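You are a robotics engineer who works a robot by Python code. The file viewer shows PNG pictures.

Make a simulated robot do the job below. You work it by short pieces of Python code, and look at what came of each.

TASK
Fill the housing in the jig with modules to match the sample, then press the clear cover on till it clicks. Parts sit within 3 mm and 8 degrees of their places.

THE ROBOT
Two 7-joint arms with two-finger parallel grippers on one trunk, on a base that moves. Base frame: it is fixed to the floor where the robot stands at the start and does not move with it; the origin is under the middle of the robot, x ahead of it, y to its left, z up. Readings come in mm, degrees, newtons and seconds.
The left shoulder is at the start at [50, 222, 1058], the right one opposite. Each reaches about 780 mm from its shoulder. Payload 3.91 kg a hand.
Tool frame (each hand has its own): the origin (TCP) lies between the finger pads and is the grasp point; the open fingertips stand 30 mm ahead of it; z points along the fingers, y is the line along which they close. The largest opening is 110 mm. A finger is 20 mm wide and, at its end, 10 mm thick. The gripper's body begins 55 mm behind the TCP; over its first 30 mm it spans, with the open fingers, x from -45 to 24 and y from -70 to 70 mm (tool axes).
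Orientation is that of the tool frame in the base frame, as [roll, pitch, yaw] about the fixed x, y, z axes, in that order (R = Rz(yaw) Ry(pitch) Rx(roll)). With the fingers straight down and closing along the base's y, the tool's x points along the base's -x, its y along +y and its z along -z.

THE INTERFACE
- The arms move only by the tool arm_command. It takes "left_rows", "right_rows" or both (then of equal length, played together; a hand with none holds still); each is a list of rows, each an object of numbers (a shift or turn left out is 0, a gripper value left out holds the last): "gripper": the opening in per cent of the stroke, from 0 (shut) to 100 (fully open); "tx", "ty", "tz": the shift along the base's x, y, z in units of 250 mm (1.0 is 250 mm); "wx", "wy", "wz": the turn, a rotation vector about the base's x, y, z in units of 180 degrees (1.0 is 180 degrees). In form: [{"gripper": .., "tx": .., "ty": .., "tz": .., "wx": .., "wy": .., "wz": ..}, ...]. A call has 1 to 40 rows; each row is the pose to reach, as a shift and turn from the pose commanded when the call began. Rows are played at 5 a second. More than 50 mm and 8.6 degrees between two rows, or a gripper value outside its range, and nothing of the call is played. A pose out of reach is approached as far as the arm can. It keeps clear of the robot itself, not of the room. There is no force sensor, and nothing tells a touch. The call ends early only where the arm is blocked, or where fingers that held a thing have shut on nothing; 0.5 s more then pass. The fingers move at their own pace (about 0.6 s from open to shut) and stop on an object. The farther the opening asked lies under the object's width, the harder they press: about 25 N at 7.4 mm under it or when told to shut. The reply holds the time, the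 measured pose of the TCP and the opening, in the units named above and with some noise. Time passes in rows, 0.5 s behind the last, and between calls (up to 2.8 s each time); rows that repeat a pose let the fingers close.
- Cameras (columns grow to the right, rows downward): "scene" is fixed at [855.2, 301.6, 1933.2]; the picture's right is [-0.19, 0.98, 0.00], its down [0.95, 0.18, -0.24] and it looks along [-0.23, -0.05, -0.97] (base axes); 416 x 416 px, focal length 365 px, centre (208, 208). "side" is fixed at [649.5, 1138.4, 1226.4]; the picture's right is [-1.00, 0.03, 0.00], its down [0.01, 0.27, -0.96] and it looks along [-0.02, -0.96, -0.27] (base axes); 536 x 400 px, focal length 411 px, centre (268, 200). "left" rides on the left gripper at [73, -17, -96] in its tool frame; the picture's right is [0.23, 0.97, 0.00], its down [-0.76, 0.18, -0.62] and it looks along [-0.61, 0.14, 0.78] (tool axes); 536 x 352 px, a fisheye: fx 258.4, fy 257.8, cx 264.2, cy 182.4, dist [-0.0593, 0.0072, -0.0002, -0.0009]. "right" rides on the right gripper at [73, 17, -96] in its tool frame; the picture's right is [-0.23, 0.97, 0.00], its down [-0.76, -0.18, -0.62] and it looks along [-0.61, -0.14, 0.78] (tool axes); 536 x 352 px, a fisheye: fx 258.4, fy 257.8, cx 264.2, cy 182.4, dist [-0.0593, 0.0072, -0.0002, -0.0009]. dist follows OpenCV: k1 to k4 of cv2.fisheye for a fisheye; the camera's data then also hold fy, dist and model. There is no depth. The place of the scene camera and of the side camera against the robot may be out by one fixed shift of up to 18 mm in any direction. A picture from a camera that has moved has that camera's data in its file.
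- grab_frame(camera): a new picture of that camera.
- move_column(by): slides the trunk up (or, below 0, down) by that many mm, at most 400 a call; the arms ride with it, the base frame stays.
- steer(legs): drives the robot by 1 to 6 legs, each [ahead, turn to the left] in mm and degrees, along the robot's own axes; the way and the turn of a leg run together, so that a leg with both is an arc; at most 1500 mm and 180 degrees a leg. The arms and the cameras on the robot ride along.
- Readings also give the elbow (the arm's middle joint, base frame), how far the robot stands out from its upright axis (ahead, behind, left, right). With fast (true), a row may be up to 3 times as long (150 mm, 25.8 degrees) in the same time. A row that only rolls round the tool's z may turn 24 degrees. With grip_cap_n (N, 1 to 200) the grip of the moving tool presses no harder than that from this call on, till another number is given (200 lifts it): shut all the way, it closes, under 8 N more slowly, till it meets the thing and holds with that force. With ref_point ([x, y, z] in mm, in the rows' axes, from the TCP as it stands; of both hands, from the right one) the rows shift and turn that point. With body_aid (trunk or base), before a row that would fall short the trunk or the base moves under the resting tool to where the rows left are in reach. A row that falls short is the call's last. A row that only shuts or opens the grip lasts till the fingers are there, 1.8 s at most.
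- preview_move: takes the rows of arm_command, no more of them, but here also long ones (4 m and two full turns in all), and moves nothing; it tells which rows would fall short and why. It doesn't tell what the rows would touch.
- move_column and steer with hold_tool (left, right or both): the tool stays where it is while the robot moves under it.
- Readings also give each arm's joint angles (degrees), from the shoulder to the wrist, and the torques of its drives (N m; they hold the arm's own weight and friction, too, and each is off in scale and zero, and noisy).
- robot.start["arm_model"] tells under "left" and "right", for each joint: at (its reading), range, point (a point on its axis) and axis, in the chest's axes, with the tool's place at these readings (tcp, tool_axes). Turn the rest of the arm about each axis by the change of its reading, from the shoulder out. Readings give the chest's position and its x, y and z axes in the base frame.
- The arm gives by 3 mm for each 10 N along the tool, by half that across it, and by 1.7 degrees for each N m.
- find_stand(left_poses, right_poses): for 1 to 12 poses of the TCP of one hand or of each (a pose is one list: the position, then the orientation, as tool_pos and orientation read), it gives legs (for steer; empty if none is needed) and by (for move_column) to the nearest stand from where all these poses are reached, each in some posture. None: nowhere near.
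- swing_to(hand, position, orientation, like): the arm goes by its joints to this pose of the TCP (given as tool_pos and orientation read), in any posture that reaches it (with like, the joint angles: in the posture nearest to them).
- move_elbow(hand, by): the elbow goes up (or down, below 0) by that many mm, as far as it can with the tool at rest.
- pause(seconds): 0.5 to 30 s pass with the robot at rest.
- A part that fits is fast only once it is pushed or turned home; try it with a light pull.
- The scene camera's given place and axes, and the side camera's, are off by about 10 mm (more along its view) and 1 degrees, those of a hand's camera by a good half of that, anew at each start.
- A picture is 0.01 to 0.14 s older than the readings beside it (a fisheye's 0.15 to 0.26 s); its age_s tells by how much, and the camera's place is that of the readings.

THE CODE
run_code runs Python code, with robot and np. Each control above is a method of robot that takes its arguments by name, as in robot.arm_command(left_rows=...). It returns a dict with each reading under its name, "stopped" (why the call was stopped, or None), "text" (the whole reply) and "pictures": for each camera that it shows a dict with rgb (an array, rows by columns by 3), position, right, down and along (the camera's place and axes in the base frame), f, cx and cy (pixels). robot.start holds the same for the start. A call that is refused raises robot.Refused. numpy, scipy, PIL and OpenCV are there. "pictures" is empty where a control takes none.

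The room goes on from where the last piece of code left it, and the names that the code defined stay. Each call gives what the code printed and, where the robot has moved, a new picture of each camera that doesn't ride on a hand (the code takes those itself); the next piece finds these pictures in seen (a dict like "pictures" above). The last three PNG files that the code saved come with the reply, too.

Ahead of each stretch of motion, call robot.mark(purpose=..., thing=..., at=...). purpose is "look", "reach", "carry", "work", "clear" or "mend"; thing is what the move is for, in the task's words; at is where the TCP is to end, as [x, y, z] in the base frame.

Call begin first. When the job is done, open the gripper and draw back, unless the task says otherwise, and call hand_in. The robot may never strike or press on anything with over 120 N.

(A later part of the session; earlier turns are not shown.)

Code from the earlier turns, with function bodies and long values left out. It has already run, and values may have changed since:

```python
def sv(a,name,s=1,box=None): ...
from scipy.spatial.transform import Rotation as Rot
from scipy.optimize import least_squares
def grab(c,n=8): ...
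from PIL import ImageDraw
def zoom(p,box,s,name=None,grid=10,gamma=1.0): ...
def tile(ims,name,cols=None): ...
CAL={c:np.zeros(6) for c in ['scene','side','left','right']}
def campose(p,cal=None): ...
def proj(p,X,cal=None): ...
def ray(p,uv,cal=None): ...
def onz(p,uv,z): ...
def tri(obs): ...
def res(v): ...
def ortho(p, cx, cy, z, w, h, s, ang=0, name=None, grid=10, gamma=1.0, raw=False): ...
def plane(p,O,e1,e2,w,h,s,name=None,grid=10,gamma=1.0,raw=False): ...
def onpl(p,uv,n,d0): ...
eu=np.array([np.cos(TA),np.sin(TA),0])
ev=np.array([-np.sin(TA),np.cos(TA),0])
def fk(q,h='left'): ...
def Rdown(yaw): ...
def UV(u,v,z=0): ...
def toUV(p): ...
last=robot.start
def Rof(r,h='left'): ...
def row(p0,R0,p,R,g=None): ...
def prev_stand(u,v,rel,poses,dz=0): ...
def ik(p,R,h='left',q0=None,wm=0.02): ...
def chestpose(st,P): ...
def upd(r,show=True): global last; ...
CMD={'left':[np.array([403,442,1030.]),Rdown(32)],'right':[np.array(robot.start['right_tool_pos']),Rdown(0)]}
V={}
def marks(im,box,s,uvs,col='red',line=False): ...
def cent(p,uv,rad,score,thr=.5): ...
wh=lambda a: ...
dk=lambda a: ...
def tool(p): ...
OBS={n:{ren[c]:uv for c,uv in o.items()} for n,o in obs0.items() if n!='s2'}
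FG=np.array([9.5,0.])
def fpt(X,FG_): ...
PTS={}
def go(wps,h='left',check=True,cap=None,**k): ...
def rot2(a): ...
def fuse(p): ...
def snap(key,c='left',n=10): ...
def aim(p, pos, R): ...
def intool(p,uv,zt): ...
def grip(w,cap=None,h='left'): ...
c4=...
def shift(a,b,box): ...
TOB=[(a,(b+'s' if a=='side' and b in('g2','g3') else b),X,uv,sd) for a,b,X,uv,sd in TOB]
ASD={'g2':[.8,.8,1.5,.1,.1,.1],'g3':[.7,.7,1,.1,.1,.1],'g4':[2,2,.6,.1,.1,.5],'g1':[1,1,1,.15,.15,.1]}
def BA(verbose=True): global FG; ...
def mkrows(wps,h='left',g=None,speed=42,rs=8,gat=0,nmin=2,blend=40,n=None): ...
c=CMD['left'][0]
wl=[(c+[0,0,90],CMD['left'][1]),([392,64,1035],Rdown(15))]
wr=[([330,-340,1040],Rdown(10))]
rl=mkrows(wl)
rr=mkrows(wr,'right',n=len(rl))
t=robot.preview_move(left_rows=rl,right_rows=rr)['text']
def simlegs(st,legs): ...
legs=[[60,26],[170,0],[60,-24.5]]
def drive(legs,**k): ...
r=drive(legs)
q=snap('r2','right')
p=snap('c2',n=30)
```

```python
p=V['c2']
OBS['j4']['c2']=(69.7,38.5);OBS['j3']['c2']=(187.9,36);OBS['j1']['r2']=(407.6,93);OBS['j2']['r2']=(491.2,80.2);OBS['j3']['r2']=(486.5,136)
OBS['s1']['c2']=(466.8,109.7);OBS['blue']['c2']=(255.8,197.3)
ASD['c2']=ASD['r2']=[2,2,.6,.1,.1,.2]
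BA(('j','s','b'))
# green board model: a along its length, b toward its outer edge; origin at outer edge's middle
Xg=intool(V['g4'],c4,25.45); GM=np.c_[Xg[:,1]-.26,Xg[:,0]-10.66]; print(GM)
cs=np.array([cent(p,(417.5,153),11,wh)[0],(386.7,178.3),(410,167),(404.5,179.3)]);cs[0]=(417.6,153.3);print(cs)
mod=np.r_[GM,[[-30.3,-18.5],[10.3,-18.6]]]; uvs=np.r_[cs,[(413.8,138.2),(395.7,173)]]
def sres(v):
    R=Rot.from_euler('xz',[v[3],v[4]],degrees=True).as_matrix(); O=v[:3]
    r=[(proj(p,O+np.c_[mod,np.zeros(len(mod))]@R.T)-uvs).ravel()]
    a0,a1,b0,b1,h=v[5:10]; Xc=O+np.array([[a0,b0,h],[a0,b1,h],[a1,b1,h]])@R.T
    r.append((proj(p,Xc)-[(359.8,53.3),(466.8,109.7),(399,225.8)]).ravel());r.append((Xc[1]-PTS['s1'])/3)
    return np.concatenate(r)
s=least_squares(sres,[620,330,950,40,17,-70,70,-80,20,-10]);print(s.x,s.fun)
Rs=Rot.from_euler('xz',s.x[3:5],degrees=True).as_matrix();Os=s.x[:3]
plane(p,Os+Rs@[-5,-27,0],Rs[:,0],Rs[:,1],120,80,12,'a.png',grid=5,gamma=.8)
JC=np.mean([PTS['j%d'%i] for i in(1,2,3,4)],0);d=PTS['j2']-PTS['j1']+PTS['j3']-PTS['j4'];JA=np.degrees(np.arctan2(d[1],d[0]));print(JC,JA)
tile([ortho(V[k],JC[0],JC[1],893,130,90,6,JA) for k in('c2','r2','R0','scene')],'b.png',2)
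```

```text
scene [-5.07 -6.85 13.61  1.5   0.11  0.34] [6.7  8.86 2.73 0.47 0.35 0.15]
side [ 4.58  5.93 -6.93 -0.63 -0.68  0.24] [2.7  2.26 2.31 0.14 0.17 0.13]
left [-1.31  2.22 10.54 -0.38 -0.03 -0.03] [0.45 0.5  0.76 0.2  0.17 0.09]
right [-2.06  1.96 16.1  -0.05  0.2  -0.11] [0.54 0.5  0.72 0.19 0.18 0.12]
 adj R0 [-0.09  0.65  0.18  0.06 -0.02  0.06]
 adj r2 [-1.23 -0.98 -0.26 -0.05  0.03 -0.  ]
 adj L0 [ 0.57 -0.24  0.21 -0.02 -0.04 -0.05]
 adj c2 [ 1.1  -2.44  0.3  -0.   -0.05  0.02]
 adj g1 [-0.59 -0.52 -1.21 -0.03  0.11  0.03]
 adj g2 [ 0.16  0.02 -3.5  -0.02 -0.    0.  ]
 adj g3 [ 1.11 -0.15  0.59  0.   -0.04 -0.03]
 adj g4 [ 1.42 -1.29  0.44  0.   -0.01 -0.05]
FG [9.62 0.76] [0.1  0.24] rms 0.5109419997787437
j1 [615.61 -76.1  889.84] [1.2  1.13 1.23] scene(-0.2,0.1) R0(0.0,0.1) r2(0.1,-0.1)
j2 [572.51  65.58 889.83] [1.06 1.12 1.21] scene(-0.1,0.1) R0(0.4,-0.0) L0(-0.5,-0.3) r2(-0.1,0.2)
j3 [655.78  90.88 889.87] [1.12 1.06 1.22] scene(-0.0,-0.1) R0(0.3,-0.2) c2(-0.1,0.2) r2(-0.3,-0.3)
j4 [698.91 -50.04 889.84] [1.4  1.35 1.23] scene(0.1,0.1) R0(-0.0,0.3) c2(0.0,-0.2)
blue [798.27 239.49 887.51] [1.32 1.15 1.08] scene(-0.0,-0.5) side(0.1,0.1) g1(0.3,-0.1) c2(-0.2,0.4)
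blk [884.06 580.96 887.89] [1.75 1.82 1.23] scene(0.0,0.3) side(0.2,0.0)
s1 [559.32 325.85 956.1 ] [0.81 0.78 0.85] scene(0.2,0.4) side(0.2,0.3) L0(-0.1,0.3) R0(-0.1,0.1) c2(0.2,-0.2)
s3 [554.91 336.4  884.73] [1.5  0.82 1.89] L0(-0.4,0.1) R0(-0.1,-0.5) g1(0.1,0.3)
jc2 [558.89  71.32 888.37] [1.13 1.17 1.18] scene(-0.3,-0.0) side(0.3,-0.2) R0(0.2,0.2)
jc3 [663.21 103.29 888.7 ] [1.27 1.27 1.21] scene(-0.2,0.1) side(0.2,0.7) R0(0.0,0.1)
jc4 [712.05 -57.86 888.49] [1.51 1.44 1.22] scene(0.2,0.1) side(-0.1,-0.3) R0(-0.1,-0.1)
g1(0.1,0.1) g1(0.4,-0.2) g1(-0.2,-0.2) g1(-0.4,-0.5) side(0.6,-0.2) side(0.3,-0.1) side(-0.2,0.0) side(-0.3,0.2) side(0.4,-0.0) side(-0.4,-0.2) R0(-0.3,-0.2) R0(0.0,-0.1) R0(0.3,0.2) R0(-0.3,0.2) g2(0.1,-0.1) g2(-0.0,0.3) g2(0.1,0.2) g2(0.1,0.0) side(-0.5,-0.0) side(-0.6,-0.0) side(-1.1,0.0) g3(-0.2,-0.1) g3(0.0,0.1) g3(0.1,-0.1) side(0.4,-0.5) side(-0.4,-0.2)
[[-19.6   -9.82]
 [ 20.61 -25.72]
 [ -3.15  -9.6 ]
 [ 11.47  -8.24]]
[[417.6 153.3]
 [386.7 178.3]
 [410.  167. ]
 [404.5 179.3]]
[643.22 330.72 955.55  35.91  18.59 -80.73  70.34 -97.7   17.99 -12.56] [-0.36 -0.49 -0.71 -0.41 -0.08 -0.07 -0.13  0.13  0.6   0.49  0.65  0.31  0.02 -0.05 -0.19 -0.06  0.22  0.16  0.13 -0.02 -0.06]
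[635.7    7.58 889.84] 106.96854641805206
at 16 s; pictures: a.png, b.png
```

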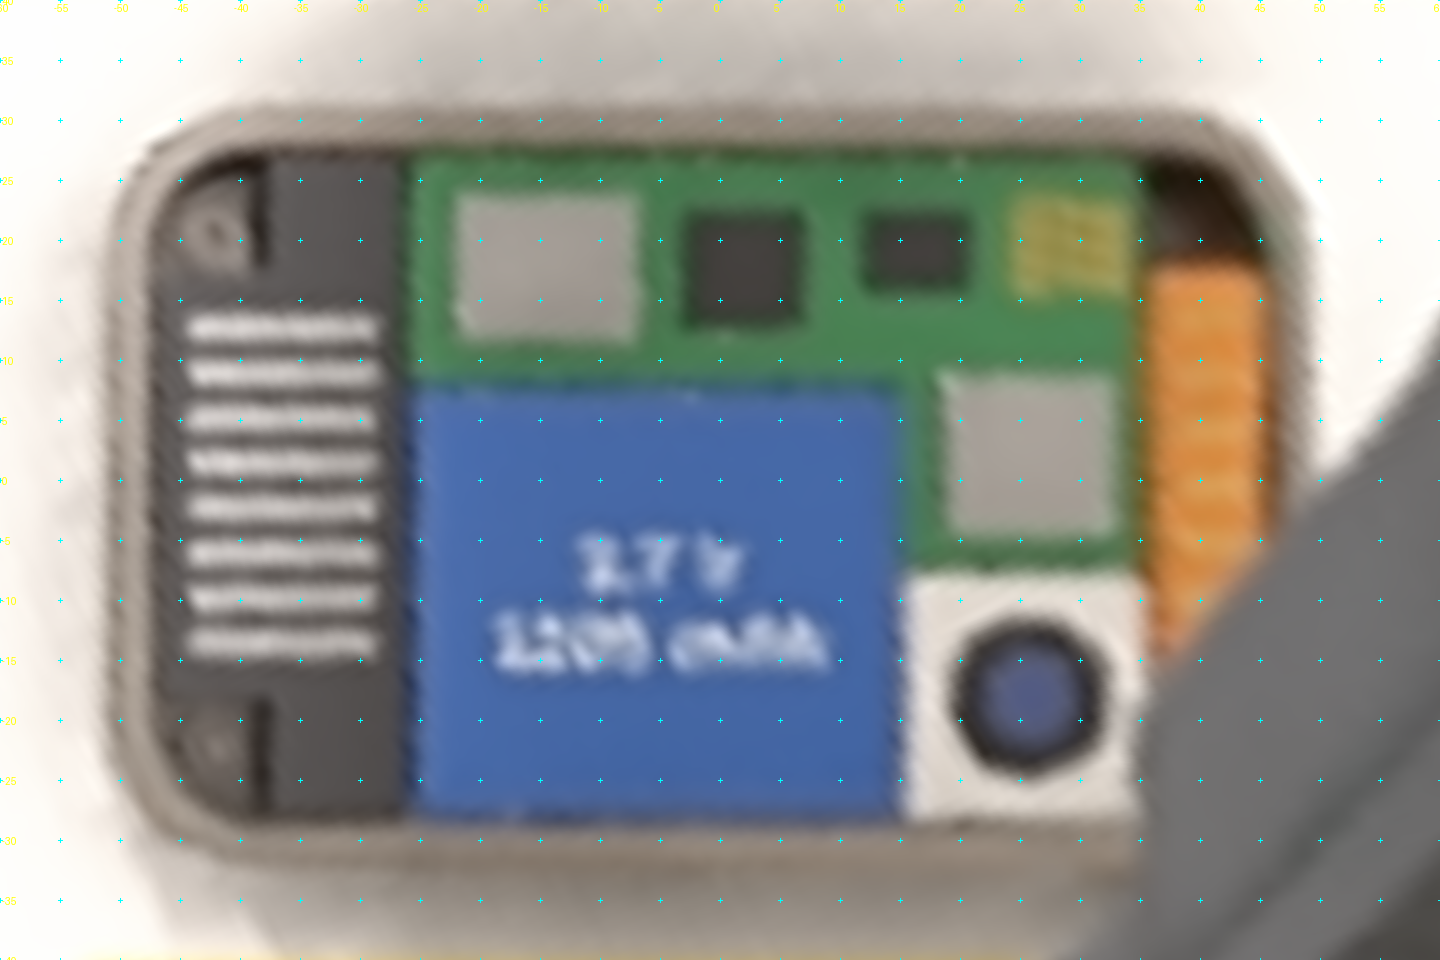

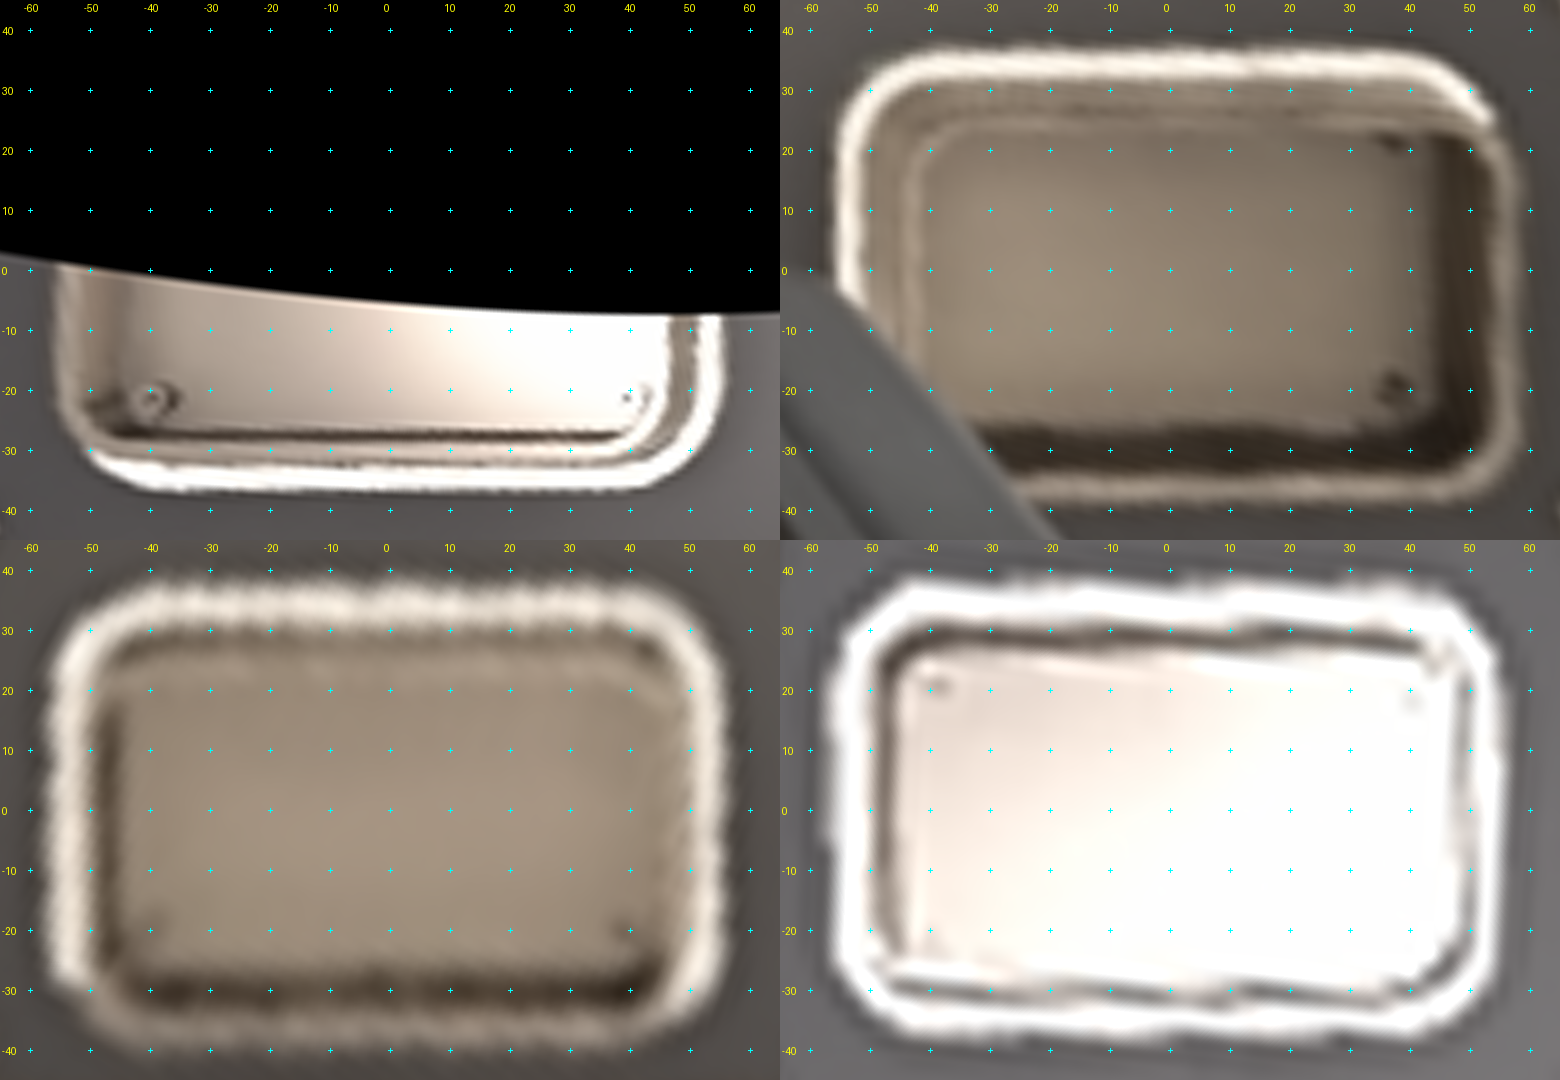

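```python
def resync(h='left',p=None):
    CMD[h]=[(p['tcam']+p['tp'])/2-[0,0,.2],CMD[h][1]]
resync('left',V['c2']);resync('right',V['r2'])
CMD['left'][1]=Rdown(16.5)
robot.mark(purpose='carry',thing='green board module',at=[653,9,928])
tg=JC-15*ev+15*eu;tg[2]=1012
go([(tg,Rdown(17-90))])
p=snap('h1');q=snap('r3','right')
zoom(p,(130,0,400,200),5,'a.png')
ortho(p,JC[0],JC[1],897,130,90,10,JA+180,'b.png',grid=5)
```

```text
{'stopped': None, 't': 19.2, 'left_tool_pos': [654.3, -3.1, 1013.9], 'left_orientation': [-179.9, 0.1, 107.0], 'left_width': 60.6, 'left_joint angles': [110.0, -7.7, -85.4, 72.7, 108.6, -97.2, 8.0], 'left_joint torques': [12.8, 2.0, 4.34, -1.46, 0.04, -0.23, -0.07], 'robot x, y, heading': [270.2, 101.7, 1.5], 'chest position': [271.0, 104.4, 1058.8]}
h1 cam [ 653.02   -4.56 1013.91] read [ 654.3   -3.1 1013.9] cmd [ 654.34   -2.54 1012.  ]
r3 cam [ 610.86 -227.   1040.88] read [ 609.7 -226.3 1040.6] cmd [ 610.31 -226.17 1040.91]
at 19 s; pictures: scene, side, a.png, b.png
```

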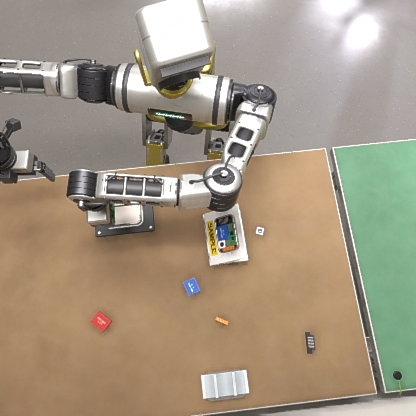

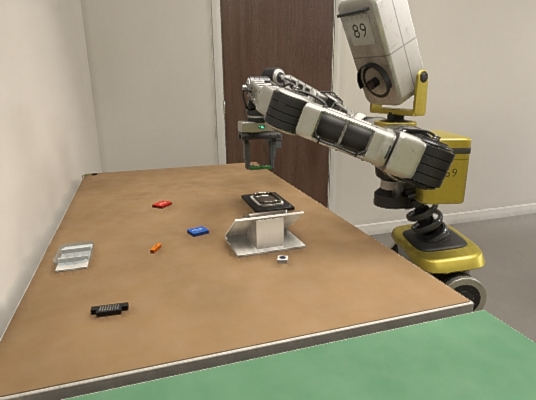

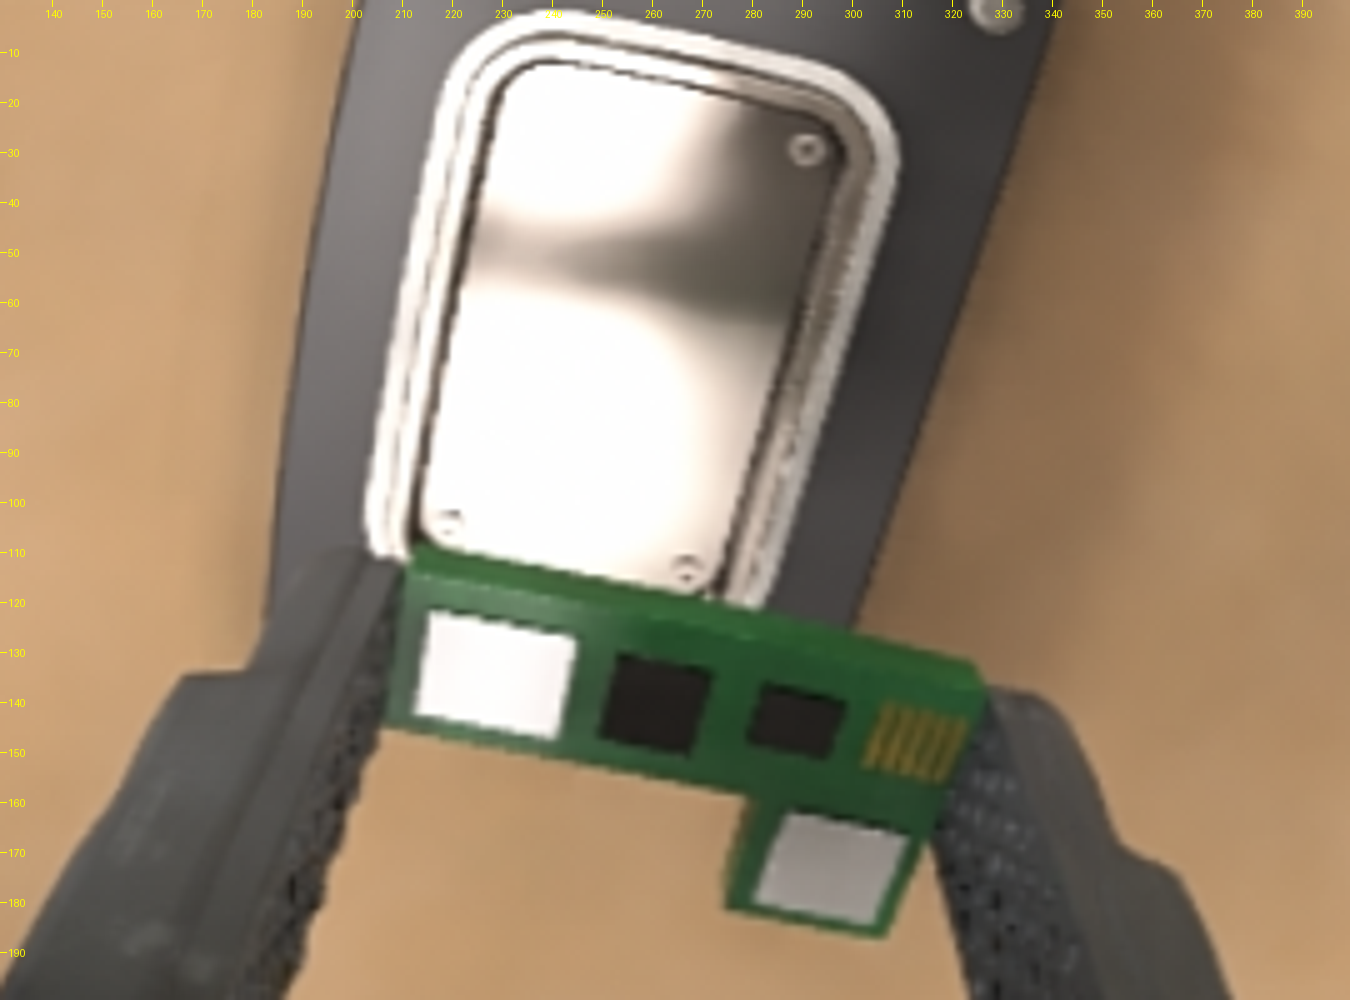

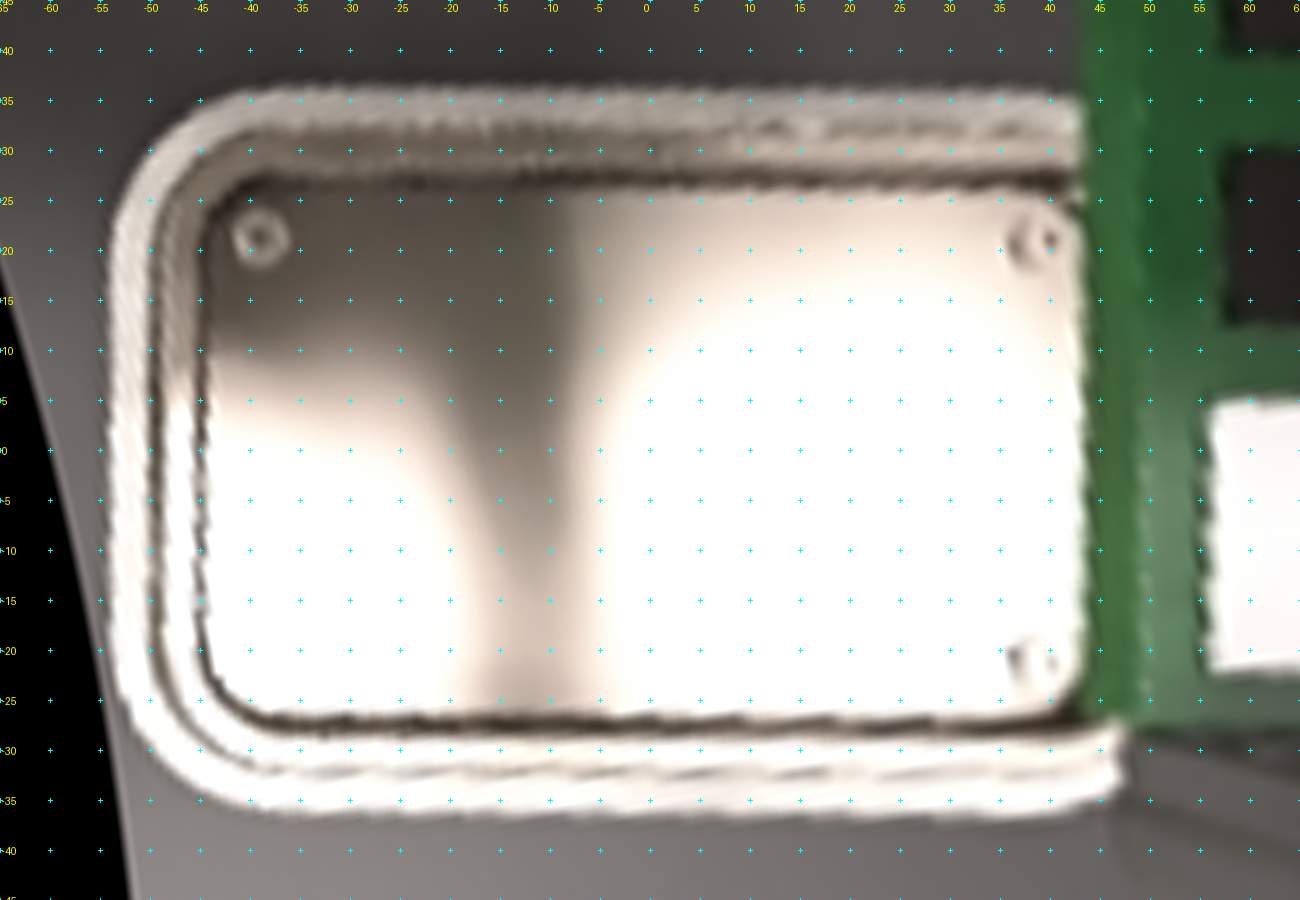

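```python
HA=JA-180  # a axis of the housing (black end -> orange end)
def H(a,b,z,C=None,ang=None):
    C=JC if C is None else C; ang=HA if ang is None else ang
    return np.r_[C[:2]+rot2(ang)@[a,b],z]
go([(H(4.2,16,941.5),Rdown(HA-90))])
p=snap('h2');q=snap('r4','right')
zoom(p,(90,30,450,250),4,'a.png')
ortho(p,JC[0],JC[1],901,130,90,10,HA,'b.png',grid=5)
zoom(q,(385,55,505,165),8,'c.png')
```

```text
{'stopped': None, 't': 22.3, 'left_tool_pos': [653.0, 8.1, 942.4], 'left_orientation': [-179.7, 0.1, 16.9], 'left_width': 60.6, 'left_joint angles': [98.7, -4.8, -85.6, 81.0, 98.1, -95.2, -78.2], 'left_joint torques': [12.19, 1.25, 5.01, 0.03, -0.11, -0.17, -0.11], 'robot x, y, heading': [270.2, 101.7, 1.5], 'chest position': [270.9, 104.4, 1058.4]}
h2 cam [649.9    7.71 942.51] read [653.    8.1 942.4] cmd [652.23   8.23 941.5 ]
r4 cam [ 610.86 -227.   1040.88] read [ 609.7 -226.2 1040.7] cmd [ 610.31 -226.17 1040.91]
at 22 s; pictures: scene, side, a.png, b.png, c.png
```

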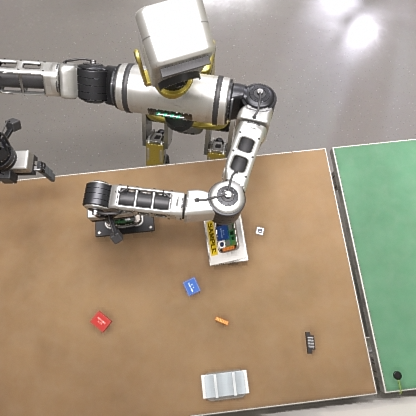

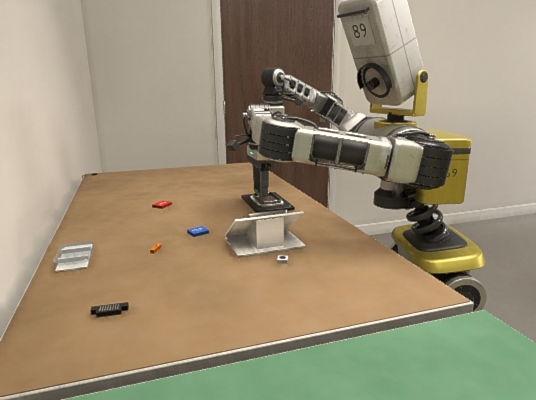

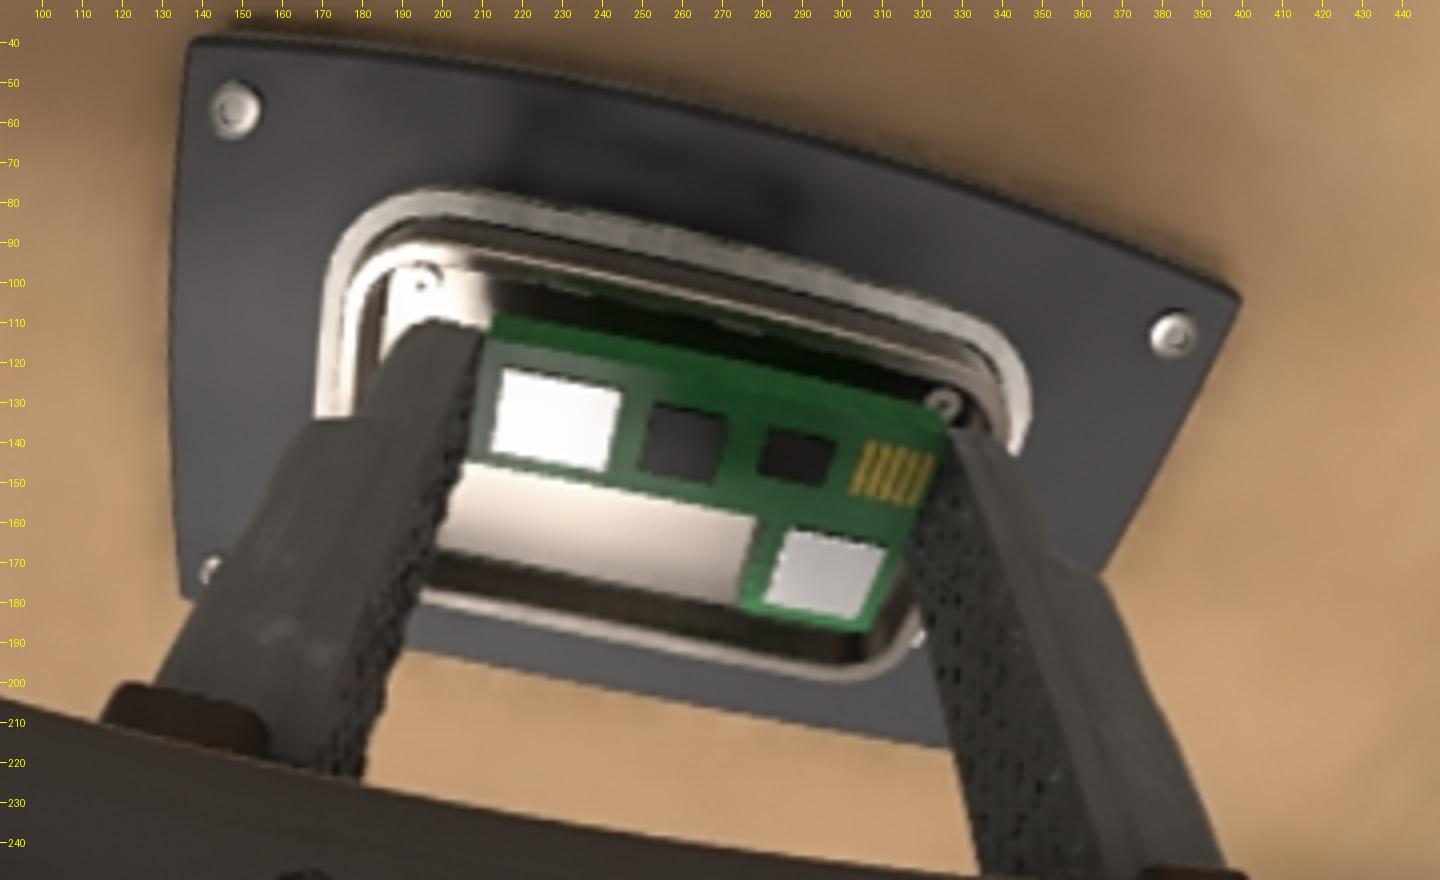

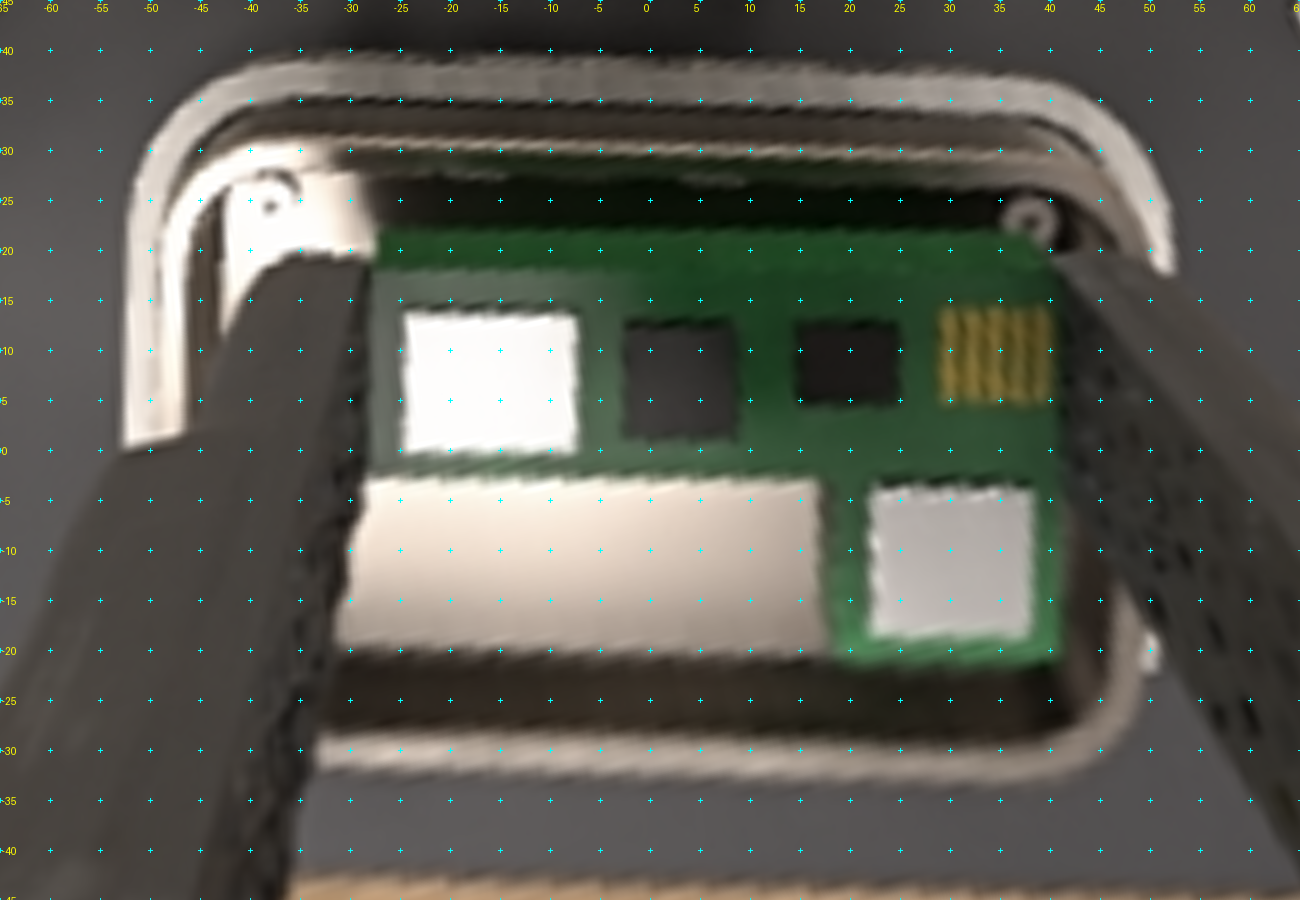

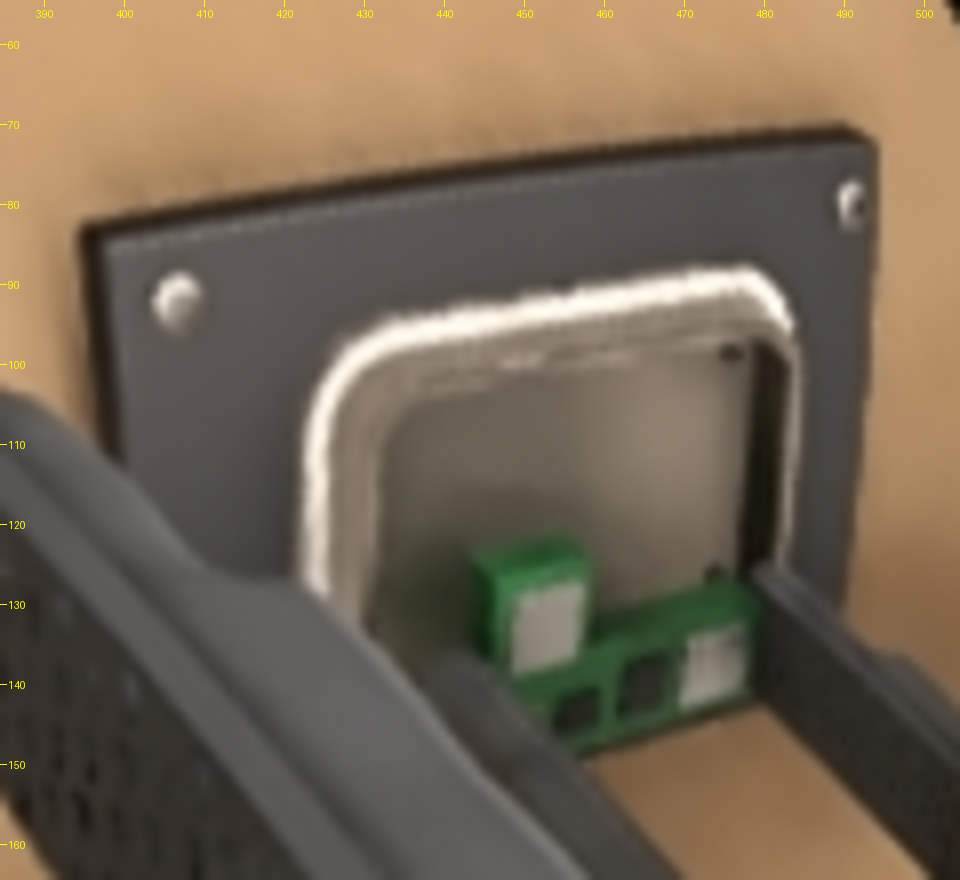

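```python
def crops(lst,name,r=9,s=16,cols=5,gamma=1):
    ims=[]
    for k,(x,y) in lst:
        x,y=int(round(x)),int(round(y)); im=zoom(V[k],(x-r,y-r,x+r+1,y+r+1),s,grid=4,gamma=gamma); ImageDraw.Draw(im).text((im.width-30,im.height-14),k,fill='red'); ims.append(im)
    tile(ims,name,cols)
crops([('h2',(148,57)),('h2',(383,113)),('h2',(143,172)),('h2',(195,100)),('h2',(325,130)),('h1',(291,29)),('h1',(267,114)),('h1',(219,104)),('c2',(90,17)),('c2',(157,14)),
       ('r3',(407,92)),('r3',(491,80)),('r3',(486,135)),('r3',(476,98)),('r3',(474,126)),('r4',(453,133)),('r4',(456,143)),('r4',(465,140)),('r4',(474,137))],'a.png')
for k in('c1','c2','h1','h2'):
    p=V[k];q=dict(p);q.update(p['raw']);q.pop('adj',None)
    print(k,Rot.from_matrix(tool(q)[1]@Rdown(0).T).as_euler('xyz',degrees=True),Rot.from_matrix(p['tR']@Rdown(0).T).as_euler('xyz',degrees=True),
      np.array([c[0] for c in [cent(p,(261,140),13,dk),cent(p,(288,143),12,dk)]]).ravel()-c4[2:].ravel())
a,B,_=fk(last['left_joint angles']);print(Rot.from_matrix(np.array(last['chest axes']).T@B@Rdown(0).T).as_euler('xyz',degrees=True))
```

```text
c1 [-0.14 -0.19 15.05] [-0.2 -0.1 15. ] [-0.15  0.24 -0.34  0.12]
c2 [-0.11 -0.17 16.57] [-0.1  0.  16.5] [-0.14 -0.07 -0.22 -0.06]
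h1 [ -0.13  -0.27 -72.92] [ -0.1  -0.1 -73. ] [ 0.11  0.18 -0.15  0.04]
h2 [  -0.2    -0.13 -162.96] [  -0.3   -0.1 -163.1] [ 2.05 -1.29 -0.19 -0.23]
[  -0.28   -0.02 -163.11]
at 22 s; pictures: a.png
```

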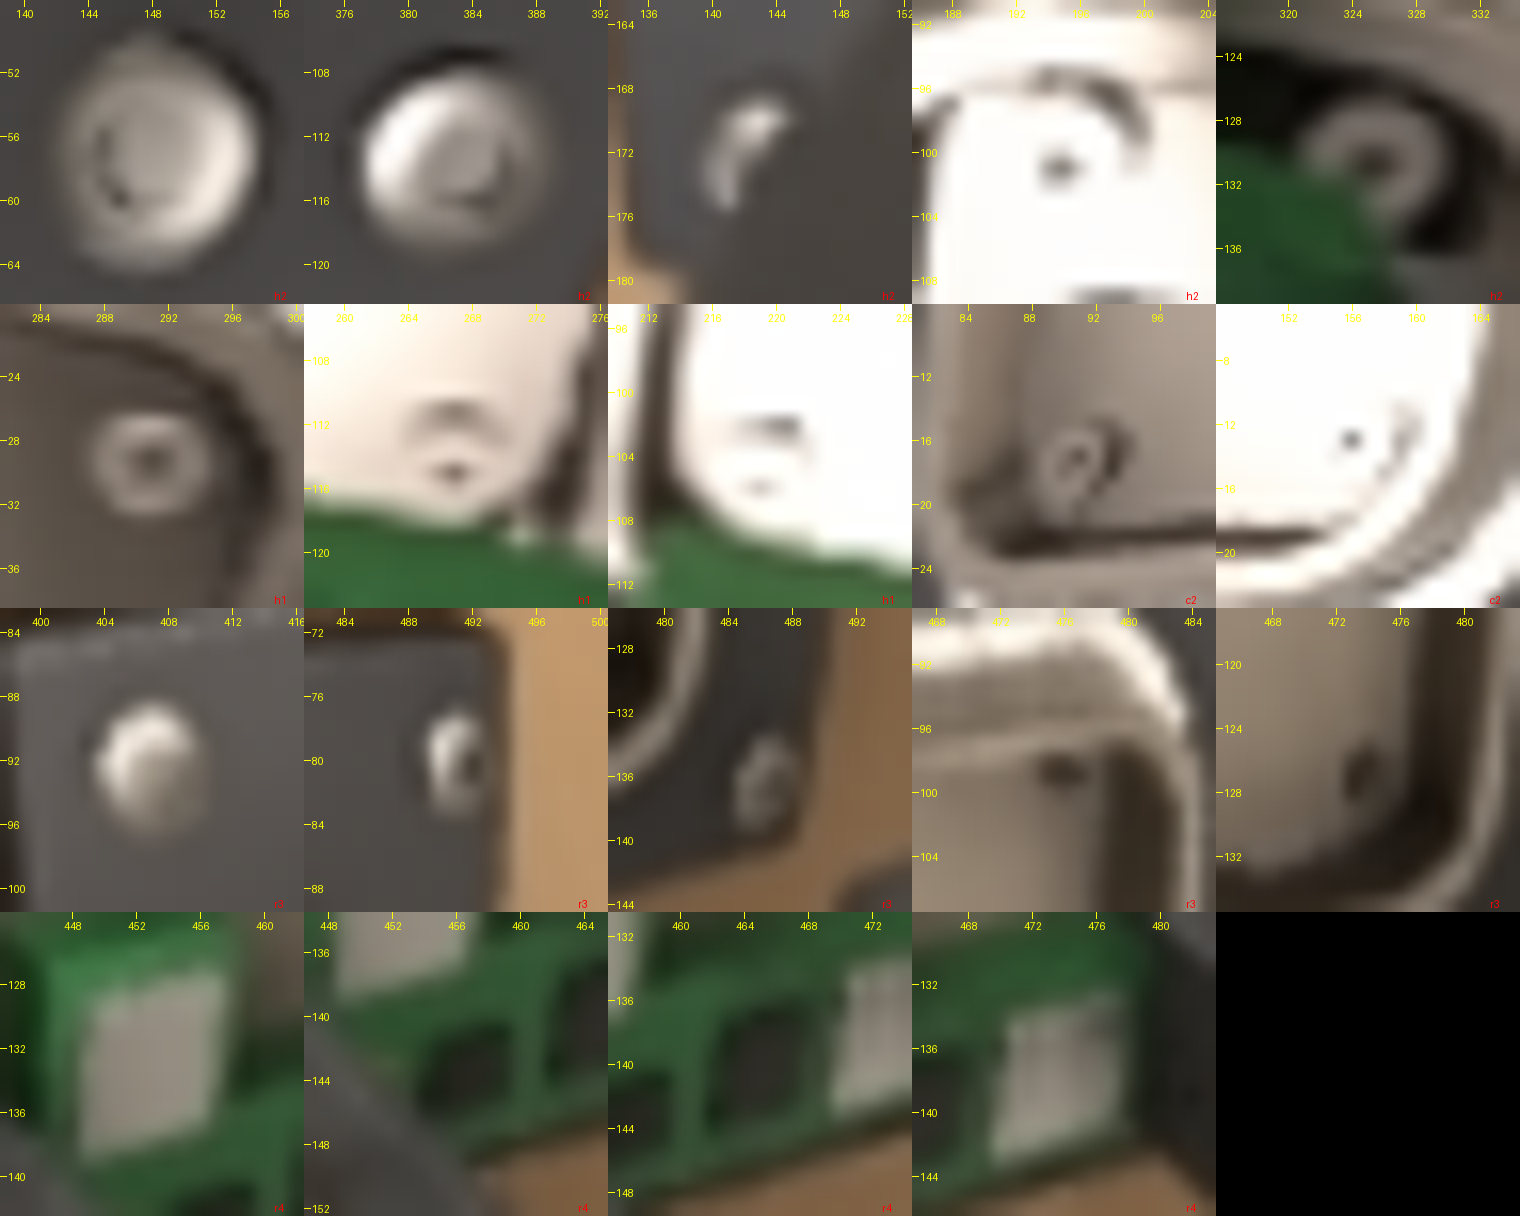

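```python
JP=dict(x=JC[0],y=JC[1],ang=HA,sa=74,sb=43.5,zs=889.5,ba=39.5,bb=21.5,zb=896,Li=46.3,Wi=28.2,w=3,zr=901,zf=892.5,Lp=84.5,Wp=54.5,zp=888.5)
def JW(P,X):
    X=np.asarray(X,float); return np.concatenate([X[...,:2]@rot2(P['ang']).T+[P['x'],P['y']],X[...,2:]],-1)
scr=lambda i,j:(lambda P:[i*P['sa'],j*P['sb'],P['zs']]); bos=lambda i,j:(lambda P:[i*P['ba'],j*P['bb'],P['zb']])
JO=[('h2',scr(-1,1),(148.3,57.3),.4),('h2',scr(1,1),(383,113.2),.4),('h2',bos(-1,1),(194.7,100.9),.25),('h2',bos(1,1),(325.3,130.8),.25),
 ('h1',bos(-1,1),(291,29.4),.25),('h1',bos(1,1),(266.8,115),.25),('h1',bos(1,-1),(219,105.9),.25),('h1',scr(-1,1),(329,1.3),.7),
 ('c2',bos(1,1),(90.8,17.3),.3),('c2',bos(-1,1),(156,13),.3),('c2',scr(1,1),(69.7,38.5),.4),('c2',scr(-1,1),(187.9,36),.4),
 ('r3',scr(1,-1),(407.1,92.7),.3),('r3',scr(-1,-1),(491.1,80.3),.3),('r3',scr(-1,1),(486.4,136.4),.3)]
JE=[]  # (view, fn P->(A,B), pixel points, sd)
JT=[('r3','h2',[*Xg[i][:2],25.45],uv,.3) for i,uv in zip((0,1,2,3),[(473.7,137.7),(453,133),(465.1,140.3),(456.4,143.5)])]
V['r3']['adj']=V['r2']['adj'].copy()
def fitjig(views,free,cal=False,verbose=True,asd=None):
    W={c:{k:v for k,v in V[c].items() if k!='rgb'} for c in V}; nf=len(free); c0={c:CAL[c].copy() for c in CAL}
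    def res(v):
        P=dict(JP);P.update(zip(free,v[:nf]));r=[];C=dict(c0)
        for i,c in enumerate(views):
            W[c]['adj']=v[nf+6*i:nf+6*i+6]; r.append(W[c]['adj']/np.array(asd or ASD.get(c,[2,2,.7,.15,.15,1.])))
        if cal:
            C['left']=v[-8:-2]; r.append((C['left']-CAL0)/[1,1,1.5,.3,.3,.3]); r.append((v[-2:]-[9.6,.5])/[.5,.3])
            for a,b,Xt,uv,sd in TOB:
                if a==b and W[a]['name']=='left':
                    t,R=tool(W[b]); r.append((proj(W[a],t+R@fpt(Xt,v[-2:]),C['left'])-uv)/sd)
        for c,f,uv,sd in JO:
            if c in views: r.append((proj(W[c],JW(P,f(P)),C[W[c]['name']])-uv)/sd)
        for a,b,Xt,uv,sd in JT:
            if b in views:
                t,R=tool(W[b]); r.append((proj(W[a],t+R@Xt,C[W[a]['name']])-uv)/sd)
        for c,f,uv,sd,nm in JE:
            if c in views:
                A,B=JW(P,f(P));Cc,d=ray(W[c],uv,C[W[c]['name']]);n=np.cross(A-Cc,B-Cc);n/=np.linalg.norm(n);r.append(d@n*258/sd)
        r.append((v[:nf]-[JP[k] for k in free])/5)
        return np.concatenate(r)
    v0=np.r_[[JP[k] for k in free],np.concatenate([V[c].get('adj',np.zeros(6)) for c in views]),np.r_[CAL['left'],FG] if cal else []]
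    s=least_squares(res,v0,loss='soft_l1',f_scale=2,x_scale='jac',max_nfev=25); cov=np.sqrt(np.diag(np.linalg.pinv(s.jac.T@s.jac)))
    JP.update(zip(free,s.x[:nf]))
    for i,c in enumerate(views): V[c]['adj']=s.x[nf+6*i:nf+6*i+6]
    if cal: CAL['left']=s.x[-8:-2]; print('cal',s.x[-8:],cov[-8:])
    if verbose:
        print(' '.join('%s=%.2f(%.2f)'%(k,JP[k],e) for k,e in zip(free,cov)),'rms %.2f'%np.sqrt(np.mean(s.fun**2)))
        for c in views:
            print(c,V[c]['adj'],' '.join('(%.1f,%.1f)'%tuple(proj(V[c],JW(JP,f(JP)))-uv) for k,f,uv,sd in JO if k==c))
            o=''
            for k,f,uv,sd,nm in JE:
                if k==c:
                    A,B=JW(JP,f(JP));Cc,d=ray(V[c],uv);n=np.cross(A-Cc,B-Cc);n/=np.linalg.norm(n);o+=' %s%s'%(nm,np.round(d@n*258,1))
            if o:print('   ',o)
CAL0=CAL['left'].copy()
ASD['r3']=[2,2,.7,.2,.2,.3];ASD['c2']=[3,3,.7,.15,.15,1]
fitjig(['h1','h2','c2','r3'],['x','y','ang','sa','sb','zs','ba','bb','zb'])
def inH(p):
    t,R=tool(p); ab=(t[:2]-[JP['x'],JP['y']])@rot2(JP['ang']); return np.r_[ab,t[2]],Rot.from_matrix(Rot.from_euler('z',-JP['ang'],degrees=True).as_matrix()@R@Rdown(0).T).as_euler('xyz',degrees=True)
print(inH(V['h2']))
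def rr(L,W,r,z):
    o=[]
    for i,j,a0 in((1,1,0),(-1,1,90),(-1,-1,180),(1,-1,270)):
        for a in np.radians(a0+np.linspace(0,90,7)): o.append([i*(L-r)+r*np.cos(a),j*(W-r)+r*np.sin(a),z])
    return dens(np.array(o+o[:1]))
def dens(o,n=8): return np.concatenate([np.linspace(a,b,n) for a,b in zip(o[:-1],o[1:])])
def overlay(k,box,s,gamma=.8,extra=[]):
    p=V[k];im=zoom(p,box,s,gamma=gamma);P=JP
    for X,col in[(rr(P['Li'],P['Wi'],9,P['zr']),'red'),(rr(P['Li']+P['w'],P['Wi']+P['w'],12,P['zr']),'red'),(rr(P['Li'],P['Wi'],9,P['zf']),'cyan'),(rr(P['Lp'],P['Wp'],.1,P['zp']),'blue')]+extra:
        marks(im,box,s,proj(p,JW(P,X)),col,True)
    return im
overlay('h2',(120,30,410,230),5).save('a.png');tile([overlay('h1',(175,0,345,140),5),overlay('r3',(385,60,505,160),7)],'b.png')
```

```text
x=635.88(1.15) y=6.74(1.14) ang=-73.13(0.28) sa=74.38(0.26) sb=44.15(0.21) zs=889.41(0.75) ba=40.23(0.15) bb=21.57(0.14) zb=893.05(0.78) rms 0.54
h1 [-0.27  0.39 -0.32  0.02 -0.    0.11] (0.0,0.0) (0.1,0.1) (0.0,-0.2) (-0.8,0.1)
h2 [ 0.83  1.06 -0.16  0.06  0.02  1.08] (-0.1,-0.1) (-0.1,0.1) (0.1,0.1) (-0.0,-0.1)
c2 [ 1.7  -1.62  0.82 -0.16 -0.07 -0.21] (-0.5,-0.0) (0.3,-0.1) (-0.1,0.1) (0.0,0.3)
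r3 [-1.37 -0.59 -0.17 -0.11  0.04  0.05] (-0.0,0.1) (0.1,0.0) (-0.3,0.1)
(array([  3.9 ,  16.65, 942.28]), array([ -0.23,  -0.08, -88.82]))
at 22 s; pictures: a.png, b.png
```

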